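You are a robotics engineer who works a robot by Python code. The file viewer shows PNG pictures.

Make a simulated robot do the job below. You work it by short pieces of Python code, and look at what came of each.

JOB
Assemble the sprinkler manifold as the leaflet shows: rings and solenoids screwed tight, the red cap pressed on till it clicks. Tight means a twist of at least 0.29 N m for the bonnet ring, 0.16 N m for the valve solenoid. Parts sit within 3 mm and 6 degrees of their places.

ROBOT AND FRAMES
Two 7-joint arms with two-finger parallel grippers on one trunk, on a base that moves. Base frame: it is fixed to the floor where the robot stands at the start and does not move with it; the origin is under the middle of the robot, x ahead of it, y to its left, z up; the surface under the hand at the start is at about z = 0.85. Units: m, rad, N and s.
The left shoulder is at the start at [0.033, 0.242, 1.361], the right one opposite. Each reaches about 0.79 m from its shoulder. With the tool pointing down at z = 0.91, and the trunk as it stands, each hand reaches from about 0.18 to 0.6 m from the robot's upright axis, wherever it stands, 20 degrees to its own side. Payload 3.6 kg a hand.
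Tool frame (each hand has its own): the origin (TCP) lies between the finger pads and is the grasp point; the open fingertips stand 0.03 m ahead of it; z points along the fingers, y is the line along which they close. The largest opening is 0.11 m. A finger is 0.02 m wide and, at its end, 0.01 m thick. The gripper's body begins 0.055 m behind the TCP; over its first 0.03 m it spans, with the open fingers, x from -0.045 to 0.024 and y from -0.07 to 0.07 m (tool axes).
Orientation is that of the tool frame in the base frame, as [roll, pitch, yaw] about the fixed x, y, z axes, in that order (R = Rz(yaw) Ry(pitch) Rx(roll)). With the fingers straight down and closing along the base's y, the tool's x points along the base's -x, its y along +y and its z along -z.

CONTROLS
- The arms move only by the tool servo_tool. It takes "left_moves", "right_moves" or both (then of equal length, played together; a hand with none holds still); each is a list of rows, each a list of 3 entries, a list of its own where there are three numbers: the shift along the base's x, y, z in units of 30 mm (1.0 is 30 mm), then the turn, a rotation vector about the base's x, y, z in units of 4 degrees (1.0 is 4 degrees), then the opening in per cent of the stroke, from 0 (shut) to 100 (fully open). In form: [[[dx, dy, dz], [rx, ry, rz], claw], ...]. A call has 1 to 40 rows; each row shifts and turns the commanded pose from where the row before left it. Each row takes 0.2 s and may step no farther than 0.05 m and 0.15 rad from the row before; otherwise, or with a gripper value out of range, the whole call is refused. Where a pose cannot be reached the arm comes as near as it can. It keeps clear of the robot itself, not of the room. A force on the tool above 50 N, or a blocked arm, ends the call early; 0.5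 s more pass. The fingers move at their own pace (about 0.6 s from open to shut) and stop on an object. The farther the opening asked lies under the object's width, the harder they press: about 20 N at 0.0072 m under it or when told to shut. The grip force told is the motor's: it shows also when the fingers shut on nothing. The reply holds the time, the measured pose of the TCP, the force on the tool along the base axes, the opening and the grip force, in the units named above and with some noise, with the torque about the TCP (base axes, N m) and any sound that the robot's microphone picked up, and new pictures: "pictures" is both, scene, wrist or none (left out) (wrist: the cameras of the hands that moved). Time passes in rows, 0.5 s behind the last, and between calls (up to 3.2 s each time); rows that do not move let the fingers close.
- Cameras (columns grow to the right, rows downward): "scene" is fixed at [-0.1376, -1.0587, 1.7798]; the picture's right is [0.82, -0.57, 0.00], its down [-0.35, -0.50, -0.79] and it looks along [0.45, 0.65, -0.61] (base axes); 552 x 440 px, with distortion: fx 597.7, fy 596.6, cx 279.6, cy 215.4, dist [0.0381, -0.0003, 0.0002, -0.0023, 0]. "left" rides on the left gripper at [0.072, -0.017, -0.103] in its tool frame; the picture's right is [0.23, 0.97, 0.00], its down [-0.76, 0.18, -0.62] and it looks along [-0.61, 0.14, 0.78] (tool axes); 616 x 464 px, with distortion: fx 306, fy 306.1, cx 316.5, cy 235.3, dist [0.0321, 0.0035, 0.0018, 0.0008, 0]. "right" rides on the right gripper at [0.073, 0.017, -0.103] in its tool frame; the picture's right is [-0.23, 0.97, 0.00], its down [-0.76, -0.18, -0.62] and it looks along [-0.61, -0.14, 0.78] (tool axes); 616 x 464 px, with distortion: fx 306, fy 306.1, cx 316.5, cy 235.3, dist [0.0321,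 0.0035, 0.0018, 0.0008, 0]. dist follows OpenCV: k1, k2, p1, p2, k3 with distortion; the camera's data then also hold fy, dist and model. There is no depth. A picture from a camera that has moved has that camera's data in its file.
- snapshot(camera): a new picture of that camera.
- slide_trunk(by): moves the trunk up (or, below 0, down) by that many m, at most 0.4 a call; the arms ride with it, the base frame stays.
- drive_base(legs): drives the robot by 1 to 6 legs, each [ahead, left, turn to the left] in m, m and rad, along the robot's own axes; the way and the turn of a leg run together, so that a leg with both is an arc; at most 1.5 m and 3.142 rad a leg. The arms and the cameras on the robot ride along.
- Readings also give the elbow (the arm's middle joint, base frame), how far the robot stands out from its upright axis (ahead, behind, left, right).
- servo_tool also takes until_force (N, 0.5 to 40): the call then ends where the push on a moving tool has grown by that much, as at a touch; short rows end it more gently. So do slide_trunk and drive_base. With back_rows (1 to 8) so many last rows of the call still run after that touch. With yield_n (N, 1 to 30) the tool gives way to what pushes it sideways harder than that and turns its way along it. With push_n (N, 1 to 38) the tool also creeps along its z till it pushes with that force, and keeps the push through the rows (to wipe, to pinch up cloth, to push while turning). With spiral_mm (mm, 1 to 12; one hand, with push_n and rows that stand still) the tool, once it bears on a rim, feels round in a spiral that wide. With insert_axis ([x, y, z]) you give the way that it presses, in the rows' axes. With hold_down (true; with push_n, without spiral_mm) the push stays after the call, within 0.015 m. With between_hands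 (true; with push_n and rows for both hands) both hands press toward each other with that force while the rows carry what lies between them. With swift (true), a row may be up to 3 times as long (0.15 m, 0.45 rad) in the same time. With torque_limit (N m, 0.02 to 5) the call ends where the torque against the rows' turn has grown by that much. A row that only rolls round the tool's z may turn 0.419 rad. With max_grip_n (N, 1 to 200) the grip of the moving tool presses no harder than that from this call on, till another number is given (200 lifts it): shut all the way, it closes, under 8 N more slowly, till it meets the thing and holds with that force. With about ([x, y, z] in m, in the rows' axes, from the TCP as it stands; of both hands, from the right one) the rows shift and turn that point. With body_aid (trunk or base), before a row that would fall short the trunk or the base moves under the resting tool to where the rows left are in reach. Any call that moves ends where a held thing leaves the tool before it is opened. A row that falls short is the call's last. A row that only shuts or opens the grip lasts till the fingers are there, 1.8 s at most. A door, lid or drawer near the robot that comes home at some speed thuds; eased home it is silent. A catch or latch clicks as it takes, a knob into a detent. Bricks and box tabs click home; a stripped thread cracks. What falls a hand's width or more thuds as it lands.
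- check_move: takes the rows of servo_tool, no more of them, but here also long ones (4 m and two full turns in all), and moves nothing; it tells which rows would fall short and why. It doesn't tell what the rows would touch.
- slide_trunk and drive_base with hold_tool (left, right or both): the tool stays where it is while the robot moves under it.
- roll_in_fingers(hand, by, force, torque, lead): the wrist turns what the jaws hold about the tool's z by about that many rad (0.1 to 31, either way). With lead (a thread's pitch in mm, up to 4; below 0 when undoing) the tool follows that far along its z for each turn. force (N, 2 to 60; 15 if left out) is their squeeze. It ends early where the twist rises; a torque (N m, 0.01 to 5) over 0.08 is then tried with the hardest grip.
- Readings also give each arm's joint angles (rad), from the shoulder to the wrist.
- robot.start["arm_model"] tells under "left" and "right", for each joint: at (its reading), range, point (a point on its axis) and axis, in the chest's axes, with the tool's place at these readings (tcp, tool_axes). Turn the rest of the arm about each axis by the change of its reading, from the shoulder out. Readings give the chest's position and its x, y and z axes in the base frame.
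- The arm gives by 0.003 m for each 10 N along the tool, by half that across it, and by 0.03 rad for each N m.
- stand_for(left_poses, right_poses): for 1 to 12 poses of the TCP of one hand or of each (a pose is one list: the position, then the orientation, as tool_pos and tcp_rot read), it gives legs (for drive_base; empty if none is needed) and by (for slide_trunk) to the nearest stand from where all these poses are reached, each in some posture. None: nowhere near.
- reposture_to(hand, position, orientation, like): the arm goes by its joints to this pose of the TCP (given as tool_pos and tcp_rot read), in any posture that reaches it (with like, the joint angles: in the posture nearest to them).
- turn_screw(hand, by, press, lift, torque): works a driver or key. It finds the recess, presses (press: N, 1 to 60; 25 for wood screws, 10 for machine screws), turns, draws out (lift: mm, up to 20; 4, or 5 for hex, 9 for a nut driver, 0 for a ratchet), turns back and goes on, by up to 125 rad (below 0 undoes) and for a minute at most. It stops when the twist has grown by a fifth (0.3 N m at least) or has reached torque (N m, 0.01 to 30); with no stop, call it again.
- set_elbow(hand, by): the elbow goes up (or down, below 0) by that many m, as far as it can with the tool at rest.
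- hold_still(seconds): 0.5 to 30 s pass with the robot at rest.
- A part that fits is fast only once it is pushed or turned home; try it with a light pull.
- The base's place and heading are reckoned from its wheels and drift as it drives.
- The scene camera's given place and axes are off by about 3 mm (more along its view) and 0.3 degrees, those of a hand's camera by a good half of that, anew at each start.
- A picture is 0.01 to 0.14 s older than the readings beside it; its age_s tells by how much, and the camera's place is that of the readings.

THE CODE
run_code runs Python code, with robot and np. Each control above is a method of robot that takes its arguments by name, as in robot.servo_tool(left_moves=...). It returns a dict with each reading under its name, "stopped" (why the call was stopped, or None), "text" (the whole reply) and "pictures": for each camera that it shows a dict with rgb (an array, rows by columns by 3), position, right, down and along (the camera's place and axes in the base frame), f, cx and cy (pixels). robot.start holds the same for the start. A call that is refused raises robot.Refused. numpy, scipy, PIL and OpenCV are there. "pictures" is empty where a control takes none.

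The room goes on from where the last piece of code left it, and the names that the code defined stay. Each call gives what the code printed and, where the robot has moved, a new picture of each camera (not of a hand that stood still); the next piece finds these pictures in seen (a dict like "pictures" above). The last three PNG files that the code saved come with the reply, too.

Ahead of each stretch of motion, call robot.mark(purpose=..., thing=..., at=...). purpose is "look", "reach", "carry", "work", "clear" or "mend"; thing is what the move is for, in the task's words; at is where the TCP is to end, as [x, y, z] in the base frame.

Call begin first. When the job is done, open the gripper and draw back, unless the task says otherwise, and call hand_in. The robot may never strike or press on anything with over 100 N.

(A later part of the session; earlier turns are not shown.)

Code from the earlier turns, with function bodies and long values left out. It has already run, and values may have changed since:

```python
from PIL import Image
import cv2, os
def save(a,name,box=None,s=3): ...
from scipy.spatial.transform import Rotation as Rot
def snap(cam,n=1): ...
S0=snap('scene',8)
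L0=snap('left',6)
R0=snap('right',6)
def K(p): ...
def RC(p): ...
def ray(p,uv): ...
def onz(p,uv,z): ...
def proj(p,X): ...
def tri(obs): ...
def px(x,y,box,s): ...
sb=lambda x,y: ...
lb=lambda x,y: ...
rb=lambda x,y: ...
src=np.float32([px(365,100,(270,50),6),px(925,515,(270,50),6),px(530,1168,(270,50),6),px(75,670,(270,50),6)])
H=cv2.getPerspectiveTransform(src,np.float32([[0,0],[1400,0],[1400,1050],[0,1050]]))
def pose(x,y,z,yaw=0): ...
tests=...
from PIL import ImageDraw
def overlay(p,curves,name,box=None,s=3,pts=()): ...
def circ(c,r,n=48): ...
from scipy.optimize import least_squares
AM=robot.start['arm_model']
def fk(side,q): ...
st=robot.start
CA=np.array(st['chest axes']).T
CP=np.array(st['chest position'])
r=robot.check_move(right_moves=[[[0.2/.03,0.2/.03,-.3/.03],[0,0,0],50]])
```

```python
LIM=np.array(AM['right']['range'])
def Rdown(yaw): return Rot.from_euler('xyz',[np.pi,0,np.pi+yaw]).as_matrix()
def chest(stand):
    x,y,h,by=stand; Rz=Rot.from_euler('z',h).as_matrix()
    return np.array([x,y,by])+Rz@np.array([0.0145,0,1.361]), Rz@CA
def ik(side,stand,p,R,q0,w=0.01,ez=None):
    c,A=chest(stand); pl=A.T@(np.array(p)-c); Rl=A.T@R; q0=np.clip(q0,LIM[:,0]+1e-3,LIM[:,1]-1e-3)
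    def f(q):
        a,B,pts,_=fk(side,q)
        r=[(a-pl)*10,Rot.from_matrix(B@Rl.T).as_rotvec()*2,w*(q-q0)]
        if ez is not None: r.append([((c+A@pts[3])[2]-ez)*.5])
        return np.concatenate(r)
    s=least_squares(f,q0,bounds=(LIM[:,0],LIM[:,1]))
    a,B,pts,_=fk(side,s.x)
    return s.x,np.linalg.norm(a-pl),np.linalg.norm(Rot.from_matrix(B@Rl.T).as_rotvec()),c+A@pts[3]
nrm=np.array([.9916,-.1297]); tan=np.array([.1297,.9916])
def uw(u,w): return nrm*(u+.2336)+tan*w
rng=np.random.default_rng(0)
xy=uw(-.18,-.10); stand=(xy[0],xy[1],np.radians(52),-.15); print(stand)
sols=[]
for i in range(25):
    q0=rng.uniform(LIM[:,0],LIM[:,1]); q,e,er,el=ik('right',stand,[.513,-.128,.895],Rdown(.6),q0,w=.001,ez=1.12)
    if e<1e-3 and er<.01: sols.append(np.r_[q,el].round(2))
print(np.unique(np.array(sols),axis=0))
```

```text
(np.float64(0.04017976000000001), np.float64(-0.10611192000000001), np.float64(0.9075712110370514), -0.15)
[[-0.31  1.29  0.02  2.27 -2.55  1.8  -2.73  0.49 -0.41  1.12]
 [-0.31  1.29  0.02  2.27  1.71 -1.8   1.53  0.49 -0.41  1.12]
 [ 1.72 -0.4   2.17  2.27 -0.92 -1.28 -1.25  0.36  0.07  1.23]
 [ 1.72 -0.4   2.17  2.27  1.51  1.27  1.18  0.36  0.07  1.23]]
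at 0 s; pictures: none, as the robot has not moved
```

```python
PT=dict(dia1=(.5126,-.128),dia2=(.4395,-.2494),dia3=(.540,-.339),spr1=(.540,-.2667),spr2=(.325,-.274),spr3=(.79,-.454),
bon1=(.610,.0825),bon2=(.346,-.381),bon3=(.719,-.4465),ring1=(.600,-.0505),ring2=(.591,-.4356),ring3=(.76,-.3615),
sol1=(.472,-.1875),sol2=(.586,-.155),sol3=(.643,-.306),pl1=(.41,-.063),pl2=(.401,-.114),pl3=(.3925,-.1635),cap=(.296,-.086),filt=(.2425,-.3525),
v1=(.437,.054),v2=(.453,.165),v3=(.469,.277),p1=(.360,.066),p2=(.376,.177),p3=(.392,.290),inlet=(.485,.39))
mid=LIM.mean(1); half=(LIM[:,1]-LIM[:,0])/2
def ikm(side,stand,p,R,q0):
    c,A=chest(stand); pl=A.T@(np.array(p)-c); Rl=A.T@R
    def f(q):
        a,B,pts,_=fk(side,q)
        return np.concatenate([(a-pl)*30,Rot.from_matrix(B@Rl.T).as_rotvec()*6,.03*(((q-mid)/half)**2)[:6],[.02*max(0,q[1]-1.2)*5]])
    s=least_squares(f,np.clip(q0,LIM[:,0]+1e-3,LIM[:,1]-1e-3),bounds=(LIM[:,0],LIM[:,1]))
    a,B,pts,_=fk(side,s.x)
    return s.x,np.linalg.norm(a-pl),c+A@pts[3]
def table(stand,names,yaw):
    for n in names:
        z=.94 if n[0] in 'vi' or n in('p1','p2','p3') else .885
        out=[]
        for dz in (0,.07):
            q,e,el=ikm('right',stand,[*PT[n],z+dz],Rdown(yaw),[0,1,0,1.8,1.7,-1.8,1.])
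            out.append(f"{q.round(2)} e{e*1000:.0f} elz{el[2]:.2f}")
        print(n.ljust(6),' | '.join(out))
def mk(u,w,hrel,by):
    xy=uw(u,w); return (xy[0],xy[1],np.radians(hrel-7.45),by)
A1=mk(-.2,.12,25,-.07); print(A1)
table(A1,'dia1 dia2 dia3 spr1 spr2 v1 v2 v3 pl1 pl3 p1 p3 sol1 sol2 sol3 cap filt inlet bon1 bon2 ring1 ring2'.split(),.4)
B=mk(-.18,-.108,60,-.2); print(B)
table(B,'spr3 bon3 bon1 ring1 ring2 ring3 v1 v2 v3'.split(),.8)
B=mk(-.18,-.108,60,-.07); print(B)
table(B,'bon2 bon3 bon1 ring1 ring2 ring3 v1 v2 v3'.split(),.8)
```

```text
(np.float64(0.048881759999999996), np.float64(0.11463408), np.float64(0.3063052837250049), -0.07)
dia1   [ 0.6   1.12 -1.01  1.8   1.55 -1.55  0.99] e0 elz1.16 | [ 0.71  1.21 -0.98  1.94  1.73 -1.71  1.1 ] e0 elz1.20
dia2   [-0.5   1.21  0.06  1.95  1.49 -1.47  0.69] e0 elz1.18 | [-0.56  1.08  0.39  2.09  1.7  -1.89  0.8 ] e0 elz1.16
dia3   [ 0.05  1.21 -0.28  1.38  1.68 -1.49  0.26] e0 elz1.17 | [-0.1   1.21  0.07  1.53  1.78 -1.79  0.4 ] e0 elz1.18
spr1   [ 0.22  1.21 -0.53  1.55  1.64 -1.49  0.5 ] e0 elz1.17 | [ 0.07  1.22 -0.17  1.69  1.77 -1.79  0.63] e0 elz1.18
spr2   [ 0.4   1.76 -1.47  2.21  1.05 -0.73  0.93] e0 elz1.32 | [ 0.64  1.96 -1.53  2.37  1.32 -0.86  0.76] e0 elz1.37
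v1     [ 1.05  0.78 -1.46  2.05  1.65 -1.81  1.74] e0 elz1.16 | [ 1.31  0.81 -1.55  2.15  1.88 -1.84  1.83] e0 elz1.22
v2     [ 1.15  0.42 -1.51  1.73  1.71 -1.82  1.79] e0 elz1.16 | [ 1.37  0.45 -1.58  1.83  1.92 -1.84  1.87] e0 elz1.22
v3     [ 1.15  0.05 -1.43  1.25  1.69 -1.85  1.67] e0 elz1.16 | [ 1.34  0.08 -1.49  1.36  1.91 -1.9   1.79] e0 elz1.21
pl1    [ 0.55  1.09 -1.14  2.15  1.39 -1.64  1.43] e0 elz1.15 | [ 0.78  1.18 -1.21  2.31  1.61 -1.76  1.55] e0 elz1.19
pl3    [-0.27  1.23 -0.33  2.19  1.35 -1.53  1.08] e0 elz1.17 | [-0.45  1.22  0.06  2.35  1.59 -1.8   1.17] e0 elz1.18
p1     [ 1.04  0.72 -1.58  2.25  1.59 -1.87  2.04] e0 elz1.16 | [ 1.36  0.73 -1.67  2.36  1.82 -1.84  2.13] e0 elz1.22
p3     [ 1.15  0.02 -1.54  1.45  1.7  -1.87  1.93] e0 elz1.15 | [ 1.36  0.03 -1.58  1.55  1.92 -1.88  2.03] e0 elz1.21
sol1   [ 0.08  1.22 -0.52  1.92  1.5  -1.52  0.87] e0 elz1.17 | [-0.08  1.23 -0.16  2.06  1.7  -1.81  0.99] e0 elz1.18
sol2   [ 0.69  1.   -0.94  1.47  1.62 -1.6   0.74] e0 elz1.15 | [ 0.87  1.12 -1.05  1.61  1.79 -1.71  0.86] e0 elz1.20
sol3   [ 0.66  0.88 -0.46  0.85  1.49 -1.7   0.12] e0 elz1.14 | [ 0.78  1.07 -0.71  1.05  1.76 -1.78  0.29] e0 elz1.18
cap    [ 0.22  1.2  -1.14  2.45  1.09 -1.63  1.64] e0 elz1.16 | [ 0.16  1.19 -0.8   2.51  1.52 -1.89  1.65] e24 elz1.16
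filt   [ 0.05  1.89 -1.55  2.14  0.22 -0.29  1.42] e0 elz1.36 | [-0.21  2.15 -1.4   2.3   2.5   0.22 -1.05] e0 elz1.43
inlet  [ 1.27 -0.4  -1.57  0.5   1.76 -1.56  1.3 ] e12 elz1.20 | [ 1.41 -0.4  -1.57  0.55  1.94 -1.73  1.39] e5 elz1.24
bon1   [ 0.97  0.42 -1.13  1.13  1.53 -1.75  1.06] e0 elz1.12 | [ 1.14  0.51 -1.25  1.29  1.75 -1.85  1.22] e0 elz1.17
bon2   [ 0.39  1.83 -1.51  1.89  1.57 -0.48  0.18] e0 elz1.34 | [-0.75  0.61  0.95  2.03  1.74 -2.19  0.32] e0 elz1.11
ring1  [ 0.84  0.77 -1.06  1.39  1.59 -1.69  0.94] e0 elz1.13 | [ 1.03  0.88 -1.19  1.54  1.78 -1.79  1.07] e0 elz1.18
ring2  [ 0.54  0.89  0.09  0.63  1.22 -1.73 -0.29] e0 elz1.13 | [ 0.48  1.16 -0.29  0.89  1.72 -1.78 -0.05] e0 elz1.18
(np.float64(0.03914216000000001), np.float64(-0.11404472), np.float64(0.9171705219230202), -0.2)
spr3   [ 0.16  1.2   0.65  0.64  1.42 -2.06 -0.27] e0 elz1.07 | [ 0.33  1.22  0.77  0.72  1.4  -2.4  -0.1 ] e0 elz1.08
bon3   [-0.45  0.99  1.07  1.25  1.75 -2.3   0.12] e0 elz1.02 | [-0.62  1.09  1.22  1.3   2.01 -2.48  0.31] e0 elz1.06
bon1   [ 1.22  0.87 -1.25  1.46  1.93 -1.9   1.28] e0 elz1.09 | [ 1.44  0.9  -1.36  1.5   2.12 -2.    1.37] e0 elz1.13
ring1  [ 0.74  1.23 -0.8   1.87  1.93 -1.93  1.27] e0 elz1.08 | [ 0.91  1.27 -0.79  1.91  2.17 -2.15  1.42] e0 elz1.10
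ring2  [-0.86  0.66  1.26  1.87  1.97 -2.34  0.39] e0 elz1.01 | [-1.04  0.75  1.46  1.91  2.24 -2.45  0.56] e0 elz1.06
ring3  [-0.27  1.16  0.66  1.18  1.8  -2.11  0.22] e0 elz1.05 | [-0.28  1.23  0.8   1.23  1.98 -2.38  0.41] e0 elz1.07
v1     [ 1.49  0.92 -1.54  2.12  2.09 -1.89  1.93] e0 elz1.14 | [ 1.73  0.92 -1.58  2.12  2.32 -1.97  1.96] e0 elz1.19
v2     [ 1.49  0.6  -1.5   1.66  2.1  -1.93  1.79] e0 elz1.13 | [ 1.68  0.6  -1.55  1.66  2.3  -2.    1.83] e0 elz1.18
v3     [ 1.42  0.2  -1.29  0.99  1.97 -2.05  1.55] e0 elz1.11 | [ 1.58  0.21 -1.34  0.98  2.17 -2.16  1.62] e0 elz1.16
(np.float64(0.03914216000000001), np.float64(-0.11404472), np.float64(0.9171705219230202), -0.07)
bon2   [-0.23  1.74 -1.57  2.38 -0.23 -0.8   2.24] e0 elz1.31 | [-0.47  1.99 -1.49  2.51 -0.58 -0.77  2.57] e9 elz1.38
bon3   [-0.14  0.82  0.92  0.98  1.24 -1.93 -0.29] e0 elz1.09 | [-0.31  0.9   0.97  1.16  1.52 -2.14 -0.06] e0 elz1.12
bon1   [ 0.87  0.7  -1.01  1.23  1.57 -1.71  1.05] e0 elz1.13 | [ 1.05  0.81 -1.15  1.38  1.77 -1.81  1.19] e0 elz1.18
ring1  [ 0.61  1.1  -0.96  1.66  1.59 -1.55  1.05] e0 elz1.16 | [ 0.74  1.21 -0.97  1.8   1.76 -1.7   1.16] e0 elz1.20
ring2  [-0.55  0.48  1.05  1.65  1.45 -2.09  0.  ] e0 elz1.06 | [-0.71  0.58  1.14  1.79  1.73 -2.23  0.23] e0 elz1.10
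ring3  [ 0.02  0.96  0.44  0.89  1.4  -1.77 -0.12] e0 elz1.12 | [-0.17  1.08  0.53  1.08  1.64 -1.94  0.07] e0 elz1.16
v1     [ 1.01  0.85 -1.38  1.98  1.67 -1.79  1.78] e0 elz1.17 | [ 1.27  0.9  -1.48  2.08  1.89 -1.84  1.88] e0 elz1.22
v2     [ 1.11  0.54 -1.35  1.52  1.72 -1.82  1.64] e0 elz1.16 | [ 1.32  0.59 -1.45  1.62  1.92 -1.87  1.74] e0 elz1.21
v3     [ 1.16  0.09 -1.13  0.77  1.55 -1.82  1.28] e0 elz1.17 | [ 1.29  0.17 -1.22  0.93  1.79 -1.96  1.45] e0 elz1.20
at 0 s; pictures: none, as the robot has not moved
```

```python
def gam(p,g=.55):
    q=dict(p); a=np.mean(p['all'],0) if 'all' in p else p['rgb'].astype(float)
    q['rgb']=(255*(a/255)**g).astype(np.uint8); return q
G=gam(L0,.5)
save(G['rgb'],'a.png',(335,0,616,170),5.5)
save(G['rgb'],'b.png',(0,0,380,200),4.2)
save(gam(S0,.6)['rgb'],'c.png',(125,105,275,240),9)
```

```text
at 0 s; pictures: a.png, b.png, c.png
```

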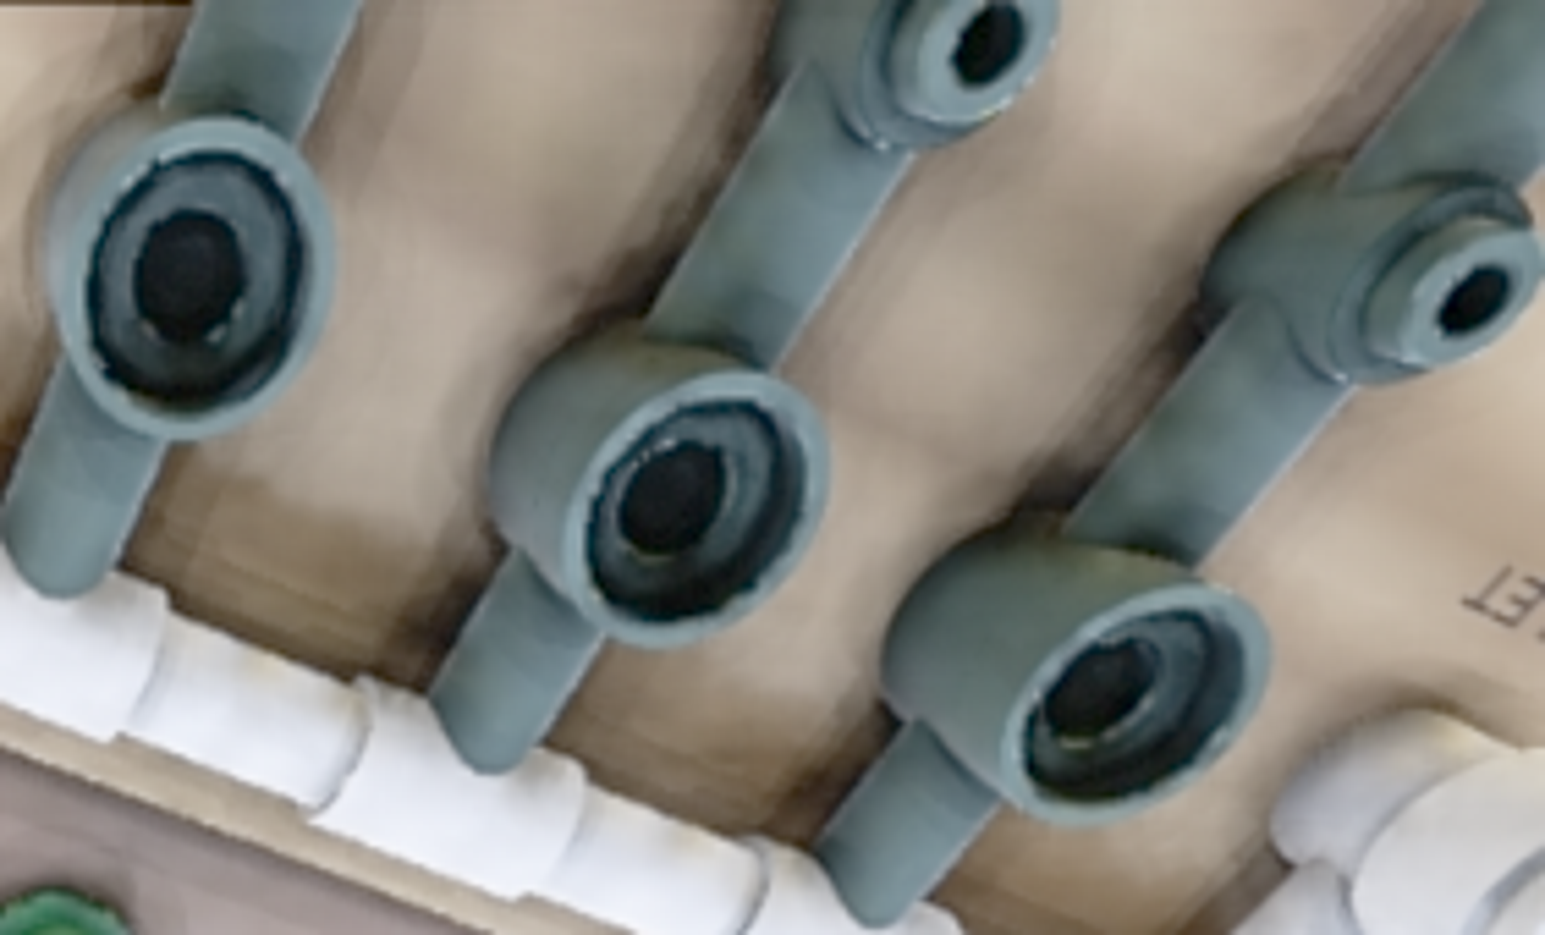

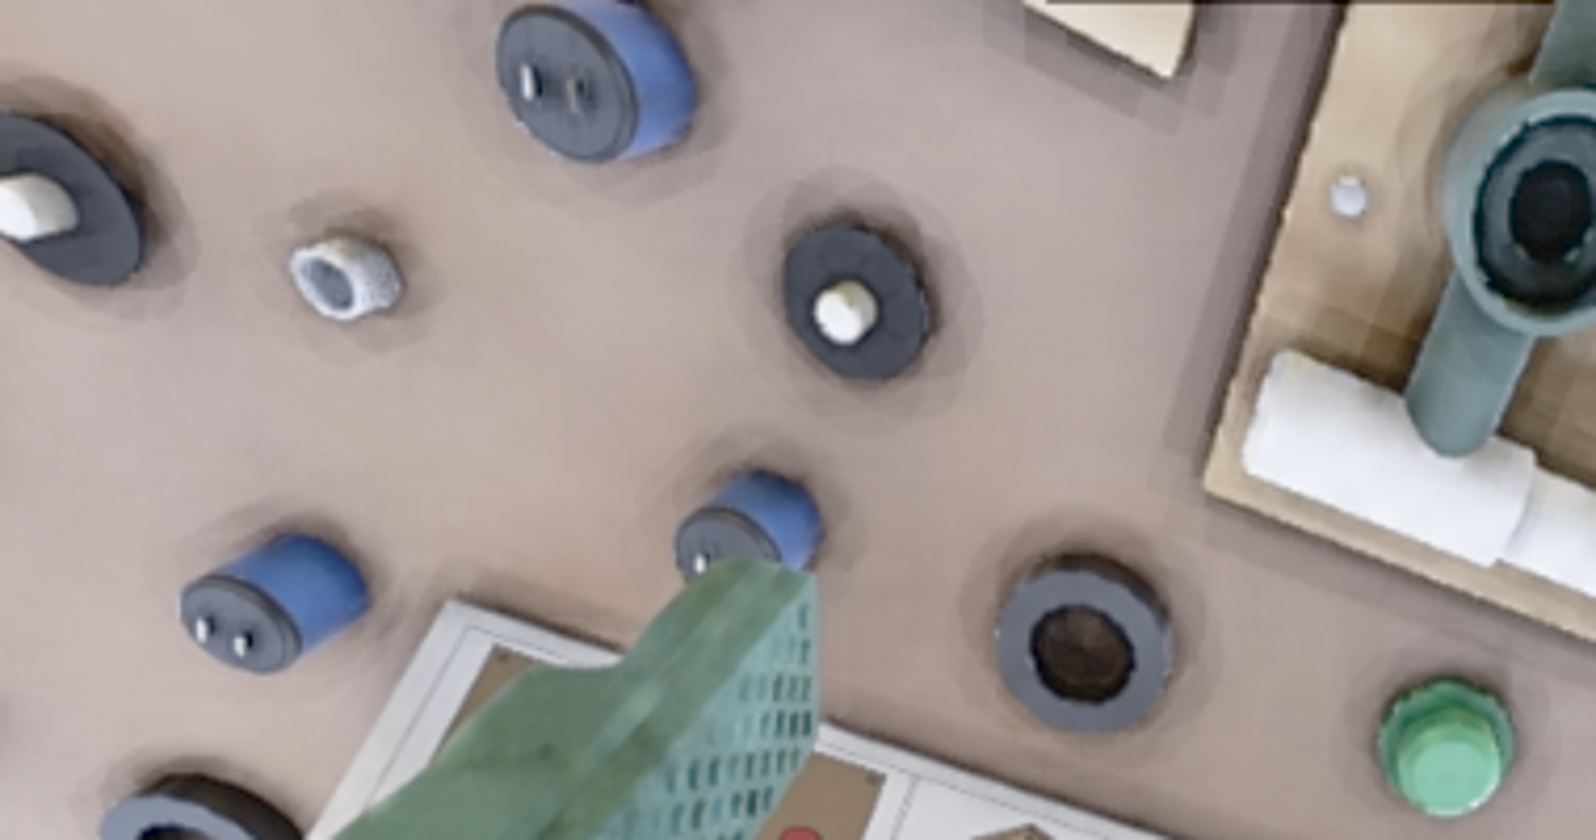

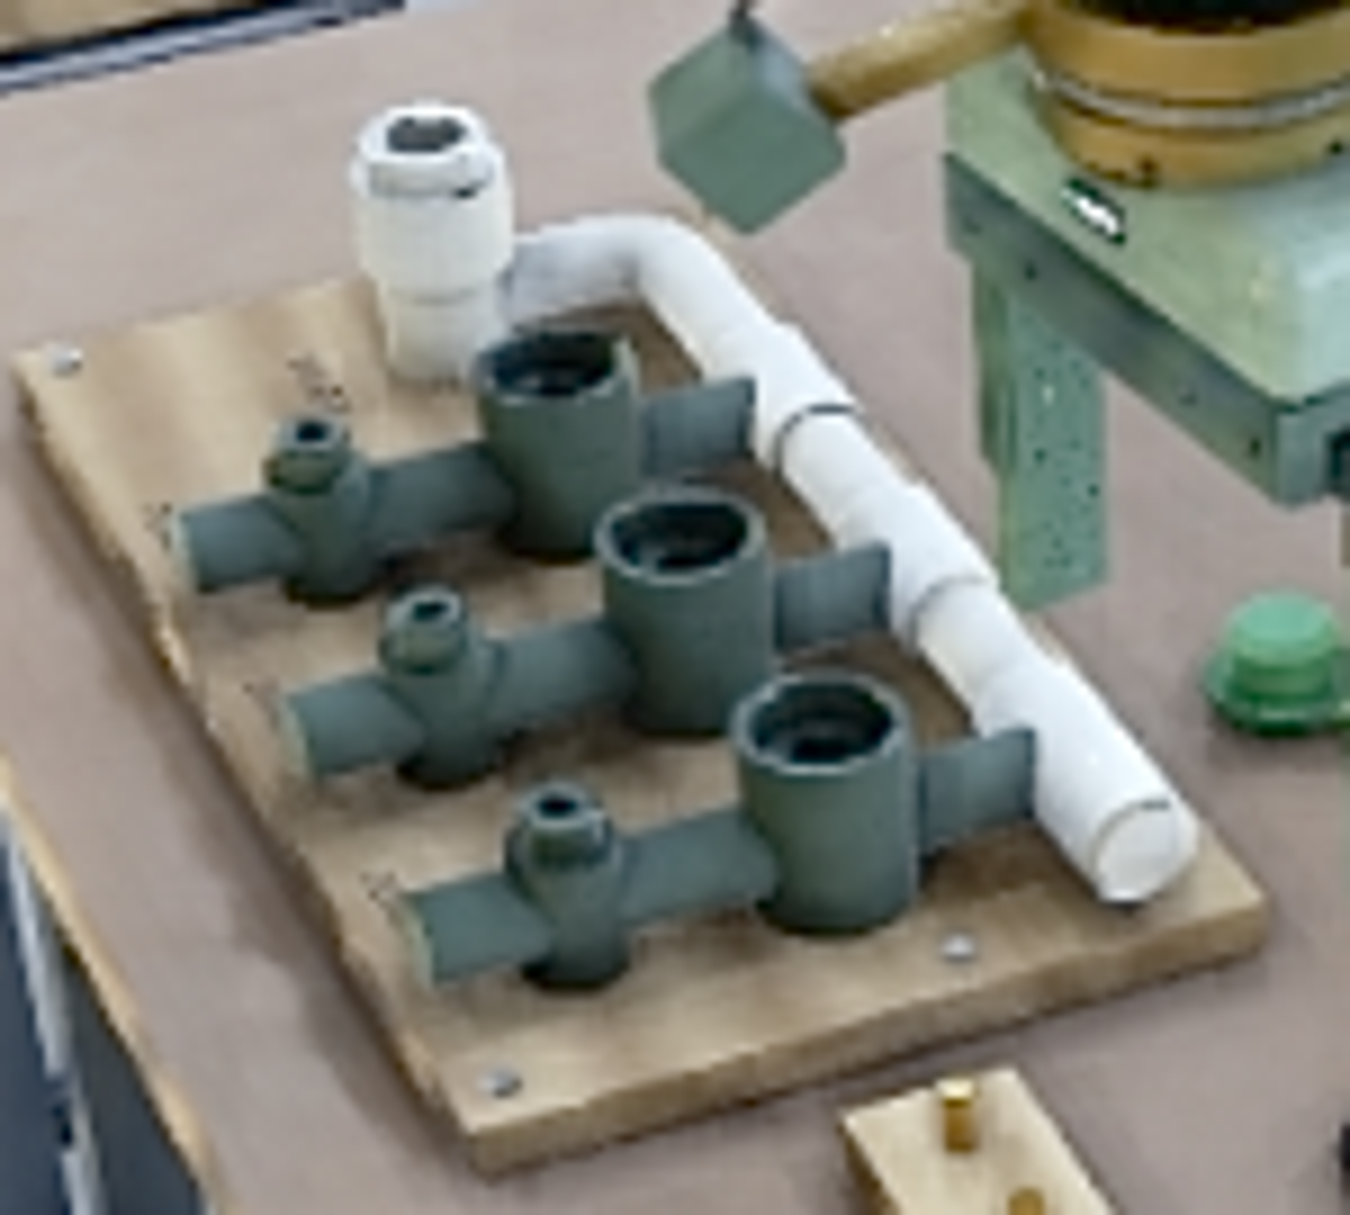

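```python
def rect(p,c,half=.04,n=400):
    # top-down view on the plane z=c[2]; picture up = +x, left = +y
    g=np.linspace(half,-half,n); X,Y=np.meshgrid(g,g,indexing='ij')
    P=np.stack([c[0]+X.ravel(),c[1]+Y.ravel(),np.full(X.size,c[2])],1)
    uv=proj(p,P).astype(np.float32).reshape(n,n,2)
    return cv2.remap(p['rgb'],uv[...,0],uv[...,1],cv2.INTER_CUBIC)
bx=lambda x,y:px(x,y,(335,0),5.5)
V=[onz(L0,bx(196,277),.925),onz(L0,bx(697,507),.925),onz(L0,bx(1136,703),.925)]
print(V)
cs=[]
for v in V: cs+=[circ(v,.025),circ(v,.0198),(circ(v-[0,0,.012],.0198),'red'),(circ(v-[0,0,.012],.0095),'red')]
overlay(G,cs,'a.png',(335,0,616,170),5.5)
cs=[]
for n in ['dia1','dia3']:
    c=np.array([*PT[n],.853]); cs+=[circ(c+[0,0,.005],.0185),(circ(c+[0,0,.023],.006),'red'),(circ(c+[0,0,.005],.006),'red')]
c=np.array([*PT['spr1'],.853]); cs+=[circ(c,.01),circ(c+[0,0,.02],.01),circ(c+[0,0,.02],.007)]
c=np.array([*PT['ring1'],.853]); cs+=[circ(c,.03),circ(c+[0,0,.019],.03),circ(c+[0,0,.019],.018)]
c=np.array([*PT['bon1'],.853]); cs+=[circ(c+[0,0,.008],.025),circ(c+[0,0,.026],.015)]
c=np.array([*PT['sol1'],.853]); cs+=[circ(c,.015),circ(c+[0,0,.04],.015)]
overlay(G,cs,'b.png',(0,0,380,200),4.2)
save(gam(S0,.6)['rgb'],'c.png',(215,190,415,355),8)
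```

```text
[array([0.4386, 0.054 , 0.925 ]), array([0.4539, 0.1639, 0.925 ]), array([0.4693, 0.2731, 0.925 ])]
at 0 s; pictures: a.png, b.png, c.png
```

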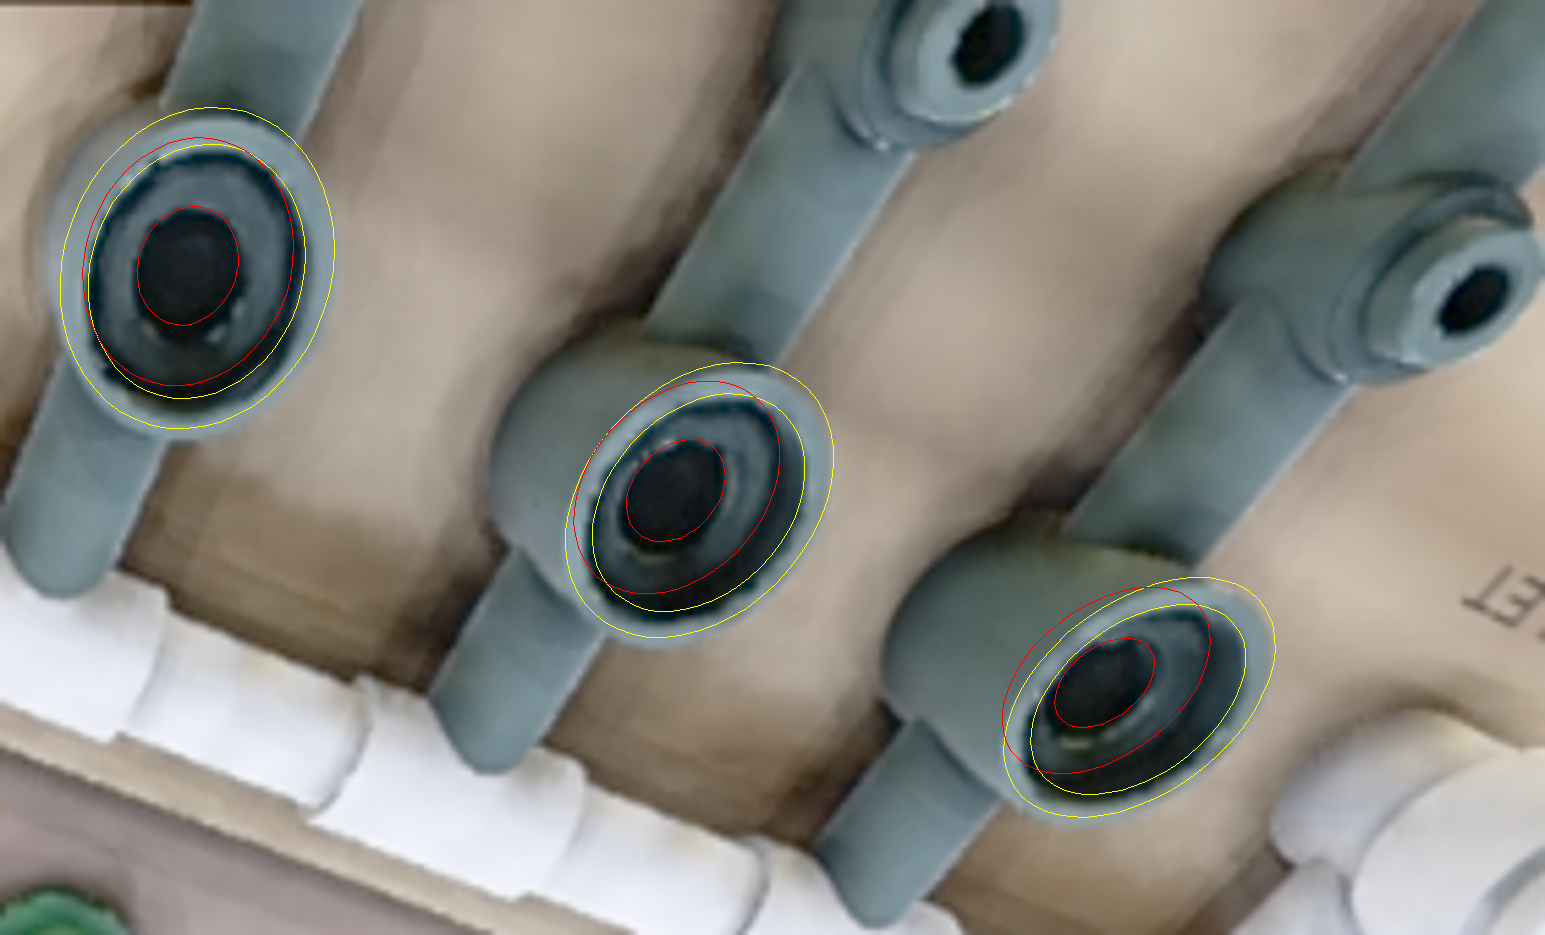

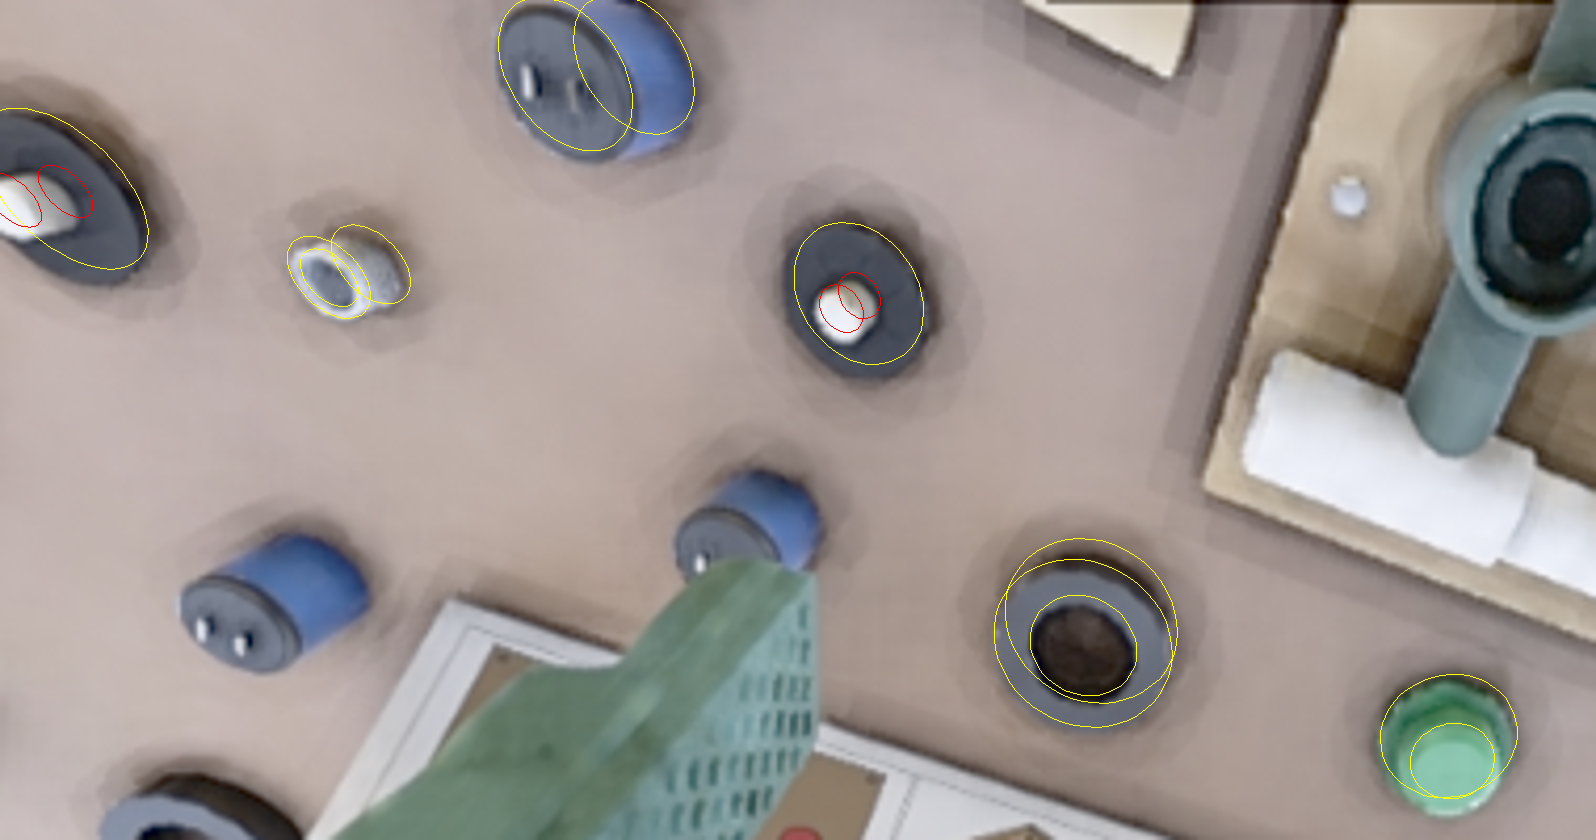

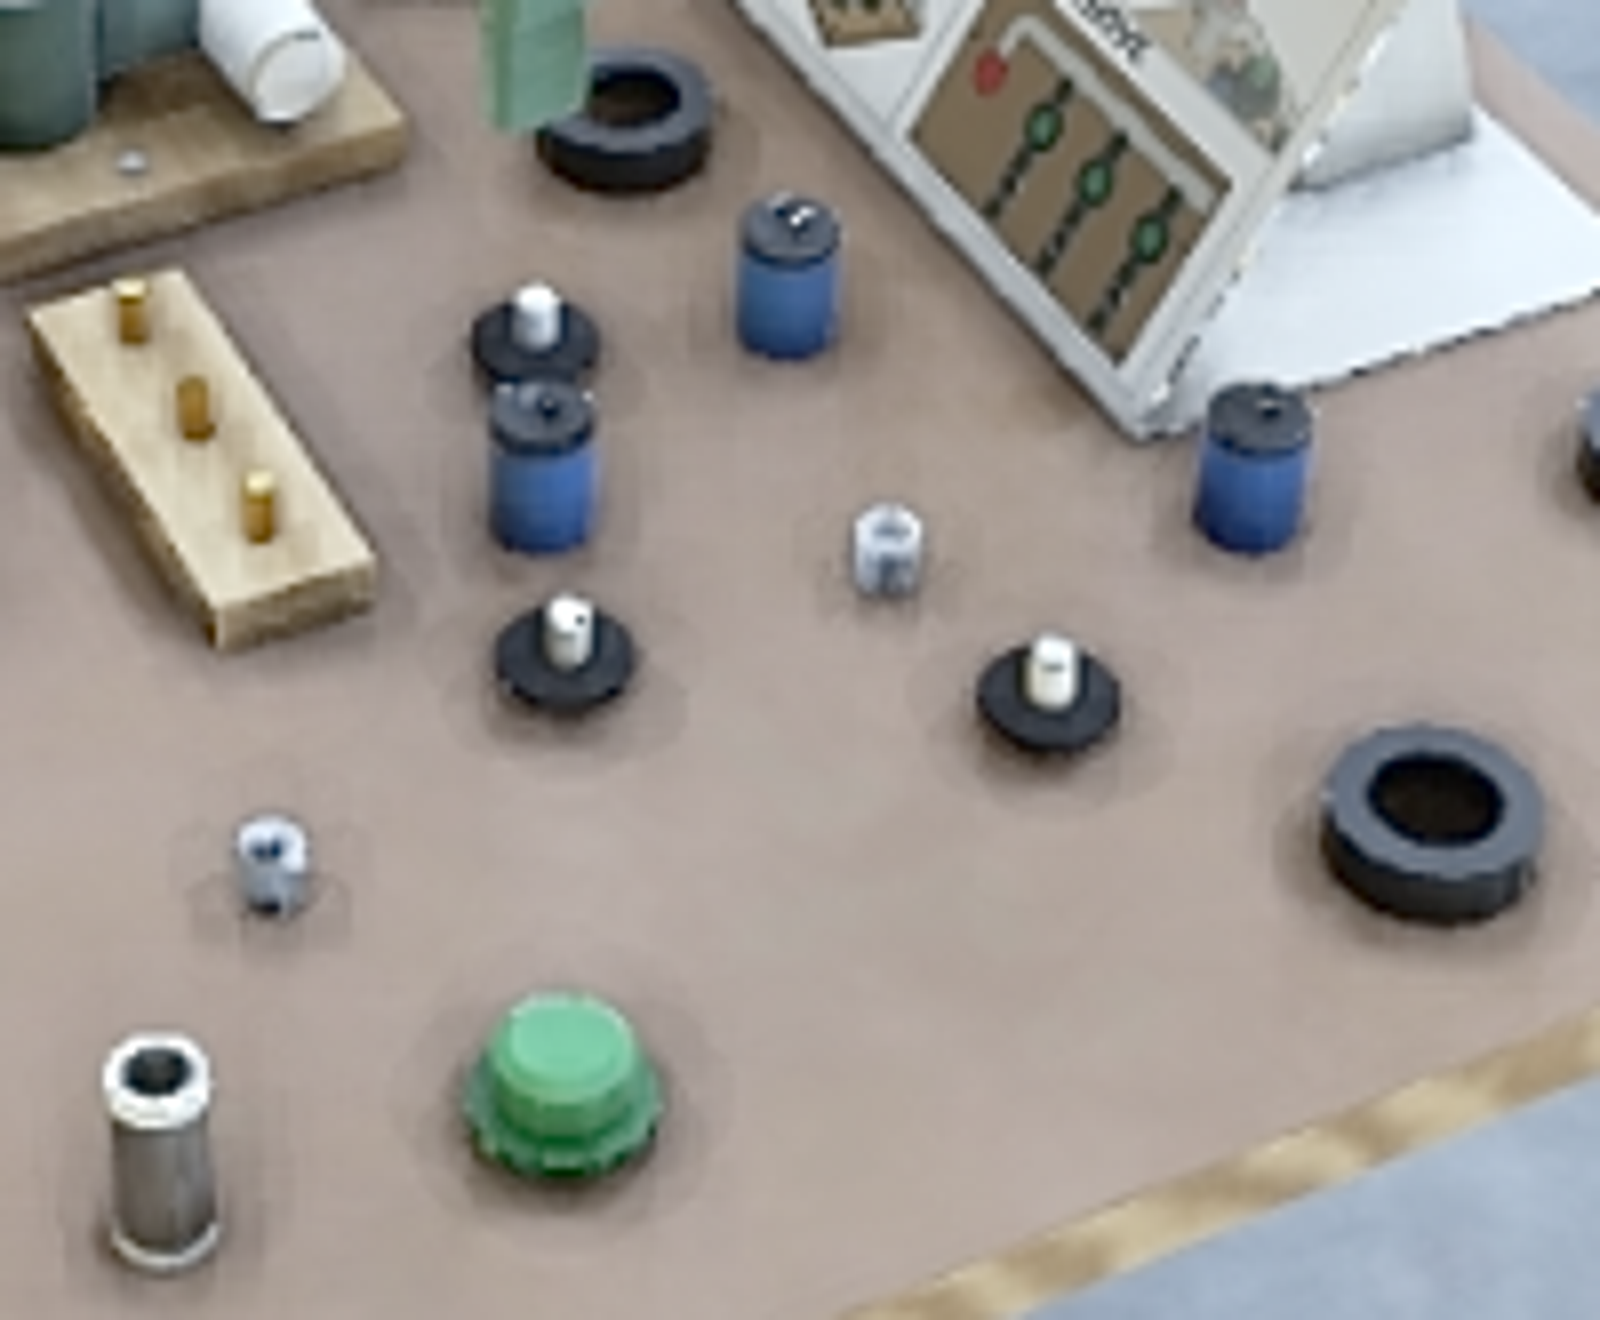

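```python
from scipy.spatial.transform import Slerp
cur=robot.start
def pos(side='right',r=None): return np.array((r or cur)[side+'_tool_pos'],float)
def rot(side='right',r=None): return Rot.from_euler('xyz',(r or cur)[side+'_tcp_rot']).as_matrix()
def Rtool(yaw,pitch=0): return Rot.from_euler('z',yaw).as_matrix()@Rot.from_euler('y',-pitch).as_matrix()@Rdown(0)
def rpy(R): return list(Rot.from_matrix(R).as_euler('xyz'))
def yaw_of(R): return float(np.arctan2(-R[1,0],-R[0,0]))
def show(r,side='right'):
    R=rot(side,r)
    print(f"t{r['clock']} stop={r['stopped']} pos={pos(side,r)} yaw={yaw_of(R):.3f} z={R[:,2].round(3)} F={r[side+'_force']} M={r[side+'_moment']} w={r[side+'_grip_width']} gf={r[side+'_gripper_force']}")
    print('   q',r[side+'_joint angles'],'el',r[side+'_elbow'],'chest',r['chest position'])
    known=set(robot.start.keys())
    for k,v in r.items():
        if k not in known and not k.startswith(('left_','right_')): print('   ',k,':',v)
    for k,v in r.items():
        if k not in known and k.startswith(side+'_'): print('   ',k,':',v)
def plan(p0,R0,g0,wps,v=.2,acc=.5,w=.6,rad=.04):
    """wps: (pos,R or None,grip or None); corners rounded; eased rows of 0.2 s"""
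    P=[np.array(p0,float)];Rs=[R0];Gs=[g0]
    for p,R,g in wps:
        P.append(np.array(p,float));Rs.append(Rs[-1] if R is None else R);Gs.append(Gs[-1] if g is None else g)
    n=len(P); L=[np.linalg.norm(P[i+1]-P[i]) for i in range(n-1)]
    U=np.linspace(0,n-1,200*(n-1)+1); X=np.array([P[min(int(u),n-2)]+(u-min(int(u),n-2))*(P[min(int(u),n-2)+1]-P[min(int(u),n-2)]) for u in U])
    for i in range(1,n-1):
        d=min(rad,.5*L[i-1],.5*L[i])
        if d<1e-4: continue
        a,b=d/L[i-1],d/L[i]; A_=P[i]+(P[i-1]-P[i])*a; B_=P[i]+(P[i+1]-P[i])*b
        m=(U>=i-a)&(U<=i+b); u=U[m]; t=np.where(u<i,.5*(u-i+a)/a,.5+.5*(u-i)/b)[:,None]
        X[m]=(1-t)**2*A_+2*t*(1-t)*P[i]+t**2*B_
    sl=Slerp(np.arange(n),Rot.from_matrix(Rs)); RR=sl(U)
    ds=np.maximum(np.linalg.norm(np.diff(X,axis=0),axis=1),(RR[1:]*RR[:-1].inv()).magnitude()*v/w)+1e-9
    S=np.r_[0,np.cumsum(ds)]; tot=S[-1]; vv=min(v,np.sqrt(tot*acc)); ta=vv/acc; Tt=tot/vv+ta
    N=max(1,int(np.ceil(Tt/.2))); t=np.arange(1,N+1)/N*Tt
    s=np.where(t<ta,.5*acc*t*t,np.where(t>Tt-ta,tot-.5*acc*(Tt-t)**2,.5*acc*ta*ta+vv*(t-ta)))
    u=np.clip(np.interp(s,S,U),0,n-1); u[-1]=n-1
    Xs=np.stack([np.interp(u,U,X[:,k]) for k in range(3)],1); Rr=sl(u)
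    rows=[];pp=P[0];Rp=Rot.from_matrix(R0)
    for k in range(N):
        rows.append([list(map(float,(Xs[k]-pp)/.03)),list(map(float,(Rr[k]*Rp.inv()).as_rotvec()/np.radians(4))),float(np.interp(u[k],np.arange(n),Gs))]); pp=Xs[k];Rp=Rr[k]
    return rows
Rpark=Rtool(np.radians(-74),np.radians(44)); Ppark=np.array([.289,.385,1.19])
rows=plan(pos('left'),rot('left'),100,[(Ppark,Rpark,100)])
print(len(rows),robot.check_move(left_moves=rows)['text'])
LIML=np.array(AM['left']['range'])
sols=[]
for i in range(25):
    q0=rng.uniform(LIM[:,0],LIM[:,1]); q,e,er,el=ik('left',(0,0,0,0),Ppark,Rpark,q0,w=.001,ez=1.25)
    if e<1e-3 and er<.01: sols.append(np.r_[q,el].round(2))
print(np.unique(np.array(sols),axis=0))
```

```text
15 left hand would fall short: row 9, 10, 11, 12, 13, 14, 15 (row 9: joint 3, 7 at its end (1 is at the shoulder); short by 0.019 m and 0.07 rad; another posture of the arm reaches the last pose; with body_aid the robot looks for a place from which the rows are in reach)
[[-0.62  1.09  0.84  2.1  -1.72  1.81  1.53 -0.03  0.53  1.25]
 [ 0.03  2.24 -0.72  2.1  -2.86 -0.93 -1.89  0.06  0.5   1.54]
 [ 1.76 -0.07  1.8   2.1  -0.42 -2.86 -2.02  0.34  0.25  1.4 ]
 [ 1.76 -0.07  1.8   2.1   0.13  2.86 -1.47  0.34  0.25  1.4 ]
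 [ 2.53  2.05 -2.3   2.1  -1.72  1.81  1.53 -0.03  0.53  1.25]
 [ 2.53  2.05 -2.3   2.1   2.55 -1.81 -0.48 -0.03  0.53  1.25]]
at 0 s; pictures: scene
```

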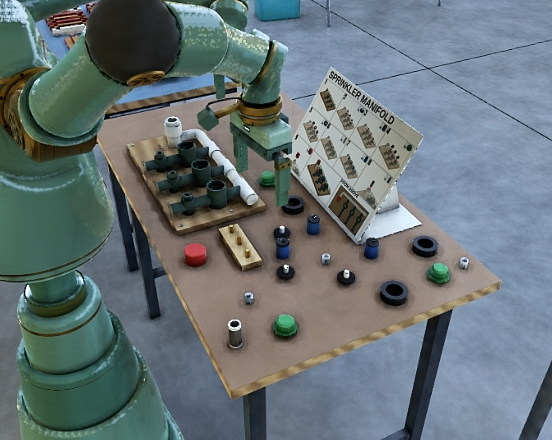

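```python
robot.mark(purpose='clear',thing='left hand out of the way of the manifold',at=list(Ppark))
r=robot.reposture_to(hand='left',position=list(Ppark),orientation=rpy(Rpark),like=[-0.62,1.09,0.84,2.1,-1.72,1.81,1.53]); cur=r; show(r,'left')
robot.mark(purpose='reach',thing='diaphragm',at=[0.44,-0.249,0.90])
r=robot.drive_base(legs=[[0.065,0.135,0.0]]); cur=r; print(r['text'])
r=robot.slide_trunk(by=-0.1); cur=r; print(r['text'])
```

```text
t4.3 stop=None pos=[0.2894 0.3842 1.19  ] yaw=-1.292 z=[ 0.193 -0.671 -0.716] F=[0.2, 0.0, 0.1] M=[0.0, 0.03, 0.01] w=0.1099 gf=0.1
   q [-0.613, 1.096, 0.843, 2.1, -1.717, 1.808, 1.525] el [-0.0267, 0.5276, 1.2487] chest [0.0139, 0.0006, 1.3596]
clock: 6.4
left_tool_pos: [0.3542, 0.5198, 1.1902]
left_tcp_rot: [3.139, 0.773, 1.848]
left_force: [0.2, 0.2, 0.3]
left_moment: [0.02, -0.01, 0.0]
left_grip_width: 0.1099
left_gripper_force: 0.0
left_joint angles: [-0.611, 1.096, 0.84, 2.098, -1.717, 1.808, 1.522]
left_elbow: [0.0388, 0.6633, 1.2513]
right_tool_pos: [0.3748, -0.2249, 1.2391]
right_tcp_rot: [3.139, 0.002, -3.137]
right_force: [-0.3, 0.5, 0.1]
right_moment: [0.0, 0.03, 0.03]
right_grip_width: 0.1101
right_gripper_force: 0.1
right_joint angles: [-0.04, 2.251, -0.016, 2.267, 2.428, -1.274, 0.941]
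right_elbow: [0.1423, -0.3478, 1.5545]
trunk travel left (down, up): [-0.474, 0.289]
robot x, y, heading: [0.0674, 0.1324, -0.0]
stands out: [0.367, 0.325, 0.595, 0.564]
chest position: [0.0781, 0.1341, 1.3611]
chest axes: [[0.9993, 0.0014, -0.0368], [-0.0014, 1.0, 0.0007], [0.0368, -0.0006, 0.9993]]
clock: 8.2
left_tool_pos: [0.3543, 0.5204, 1.0907]
left_tcp_rot: [3.138, 0.773, 1.849]
left_force: [-0.3, 0.3, -0.4]
left_moment: [-0.03, -0.03, 0.0]
left_grip_width: 0.1099
left_gripper_force: 0.0
left_joint angles: [-0.586, 1.028, 0.908, 2.145, -1.759, 1.88, 1.497]
left_elbow: [0.043, 0.6557, 1.1386]
right_tool_pos: [0.3756, -0.2245, 1.1405]
right_tcp_rot: [3.141, 0.002, -3.137]
right_force: [0.5, -0.5, -0.6]
right_moment: [-0.04, 0.0, -0.02]
right_grip_width: 0.1101
right_gripper_force: 0.0
right_joint angles: [0.089, 2.347, -0.126, 2.33, 2.45, -1.162, 0.85]
right_elbow: [0.1443, -0.3327, 1.4741]
trunk travel left (down, up): [-0.374, 0.389]
robot x, y, heading: [0.0673, 0.1324, -0.0]
stands out: [0.367, 0.325, 0.592, 0.544]
chest position: [0.0979, 0.1354, 1.2614]
chest axes: [[0.996, 0.0014, -0.0891], [-0.0014, 1.0, -0.0001], [0.0891, 0.0002, 0.996]]
at 8 s; pictures: scene, right, left
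```

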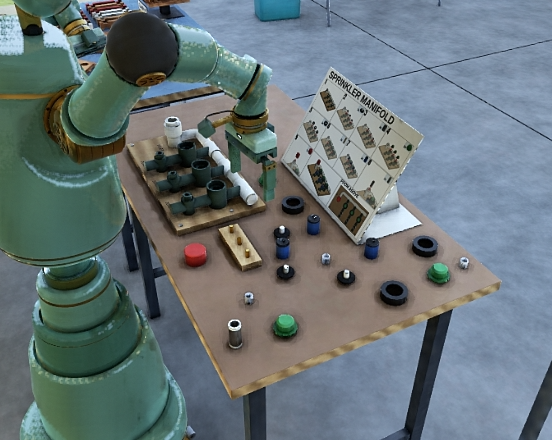

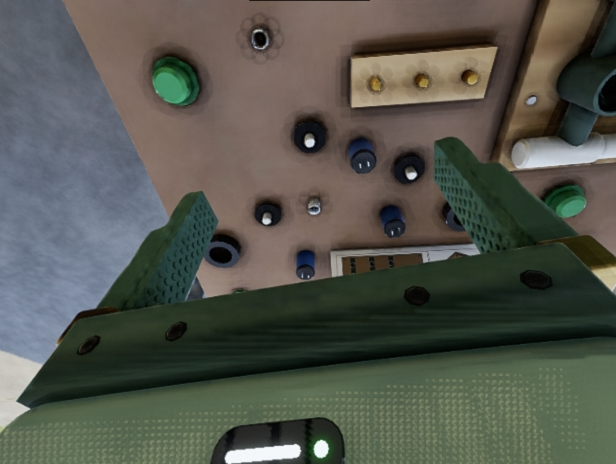

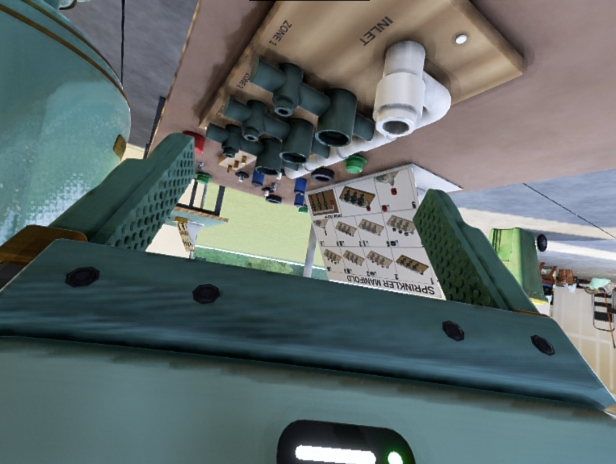

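```python
def shot(cam='right',n=3):
    p=snap(cam,n)
    if cam!='scene':
        p['tcp']=pos(cam); p['R']=rot(cam); p['w']=cur[cam+'_grip_width']
    return p
R1=shot('right',4); L1=shot('left',4); S1=shot('scene',2)
R0['tcp']=pos('right',robot.start); R0['R']=rot('right',robot.start); R0['w']=.11
def chest(stand=None):
    if stand is None: return np.array(cur['chest position']),np.array(cur['chest axes']).T
    x,y,h,by=stand; Rz=Rot.from_euler('z',h).as_matrix(); b=.037+.52*(-by)
    return np.array([x,y,by])+Rz@np.array([0.38*np.sin(b),0,1.361]), Rz@Rot.from_euler('y',b).as_matrix()
YAW=0.14
for n,z in [('dia2',.99),('dia2',.9),('dia1',.9),('dia3',.9),('spr2',.9),('v1',.96),('v3',.96)]:
    q,e,el=ikm('right',None,[*PT[n],z],Rdown(YAW),[0,1,0,1.8,1.7,-1.8,1.]); print(n,z,q.round(2),round(e,4),el.round(2))
qh,e,er,el=ik('right',None,[*PT['dia2'],.99],Rdown(YAW),[0,1,0,1.8,1.7,-1.8,1.],w=.001,ez=1.16); print(qh,e,el)
c,A=chest(); q0=np.array(cur['right_joint angles'])
for t in np.linspace(0,1,7):
    p,R,pts,_=fk('right',q0+t*(qh-q0)); print((c+A@p).round(3),(A@R)[:,2].round(2),(c+A@pts[3]).round(2))
save(gam(L1,.7)['rgb'][::-1,::-1],'a.png',(160,150,440,460),4.5)
```

```text
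dia2 0.99 [ 0.54  1.24 -0.55  2.05  1.95 -2.02  1.16] 0.0 [ 0.19 -0.4   1.17]
dia2 0.9 [ 0.57  1.21 -0.84  1.93  1.65 -1.66  0.98] 0.0 [ 0.2  -0.39  1.15]
dia1 0.9 [ 1.03  0.86 -1.26  1.75  1.69 -1.76  1.25] 0.0 [ 0.3  -0.32  1.13]
dia3 0.9 [ 0.86  1.03 -0.91  1.31  1.74 -1.71  0.56] 0.0 [ 0.26 -0.36  1.14]
spr2 0.9 [ 0.58  1.61 -1.19  2.23  1.45 -1.19  0.95] 0.0 [ 0.13 -0.42  1.25]
v1 0.96 [ 1.37  0.5  -1.62  2.    1.84 -1.82  1.95] 0.0 [ 0.39 -0.23  1.18]
v3 0.96 [ 1.31 -0.24 -1.5   1.18  1.82 -1.92  1.89] 0.0 [ 0.4  -0.    1.16]
[ 0.4987  1.2191 -0.4881  2.0525  1.9534 -2.0573  1.1746] 8.122884240059003e-08 [ 0.1897 -0.3941  1.16  ]
[ 0.374 -0.225  1.141] [ 0. -0. -1.] [ 0.15 -0.33  1.48]
[ 0.377 -0.25   1.128] [ 0.01  0.02 -1.  ] [ 0.14 -0.37  1.43]
[ 0.382 -0.269  1.106] [ 0.01  0.04 -1.  ] [ 0.13 -0.4   1.38]
[ 0.39  -0.28   1.078] [ 0.    0.04 -1.  ] [ 0.13 -0.41  1.32]
[ 0.402 -0.281  1.047] [-0.    0.04 -1.  ] [ 0.15 -0.42  1.26]
[ 0.418 -0.27   1.017] [-0.01  0.03 -1.  ] [ 0.16 -0.41  1.21]
[ 0.439 -0.249  0.99 ] [ 0.  0. -1.] [ 0.19 -0.39  1.16]
at 8 s; pictures: a.png
```

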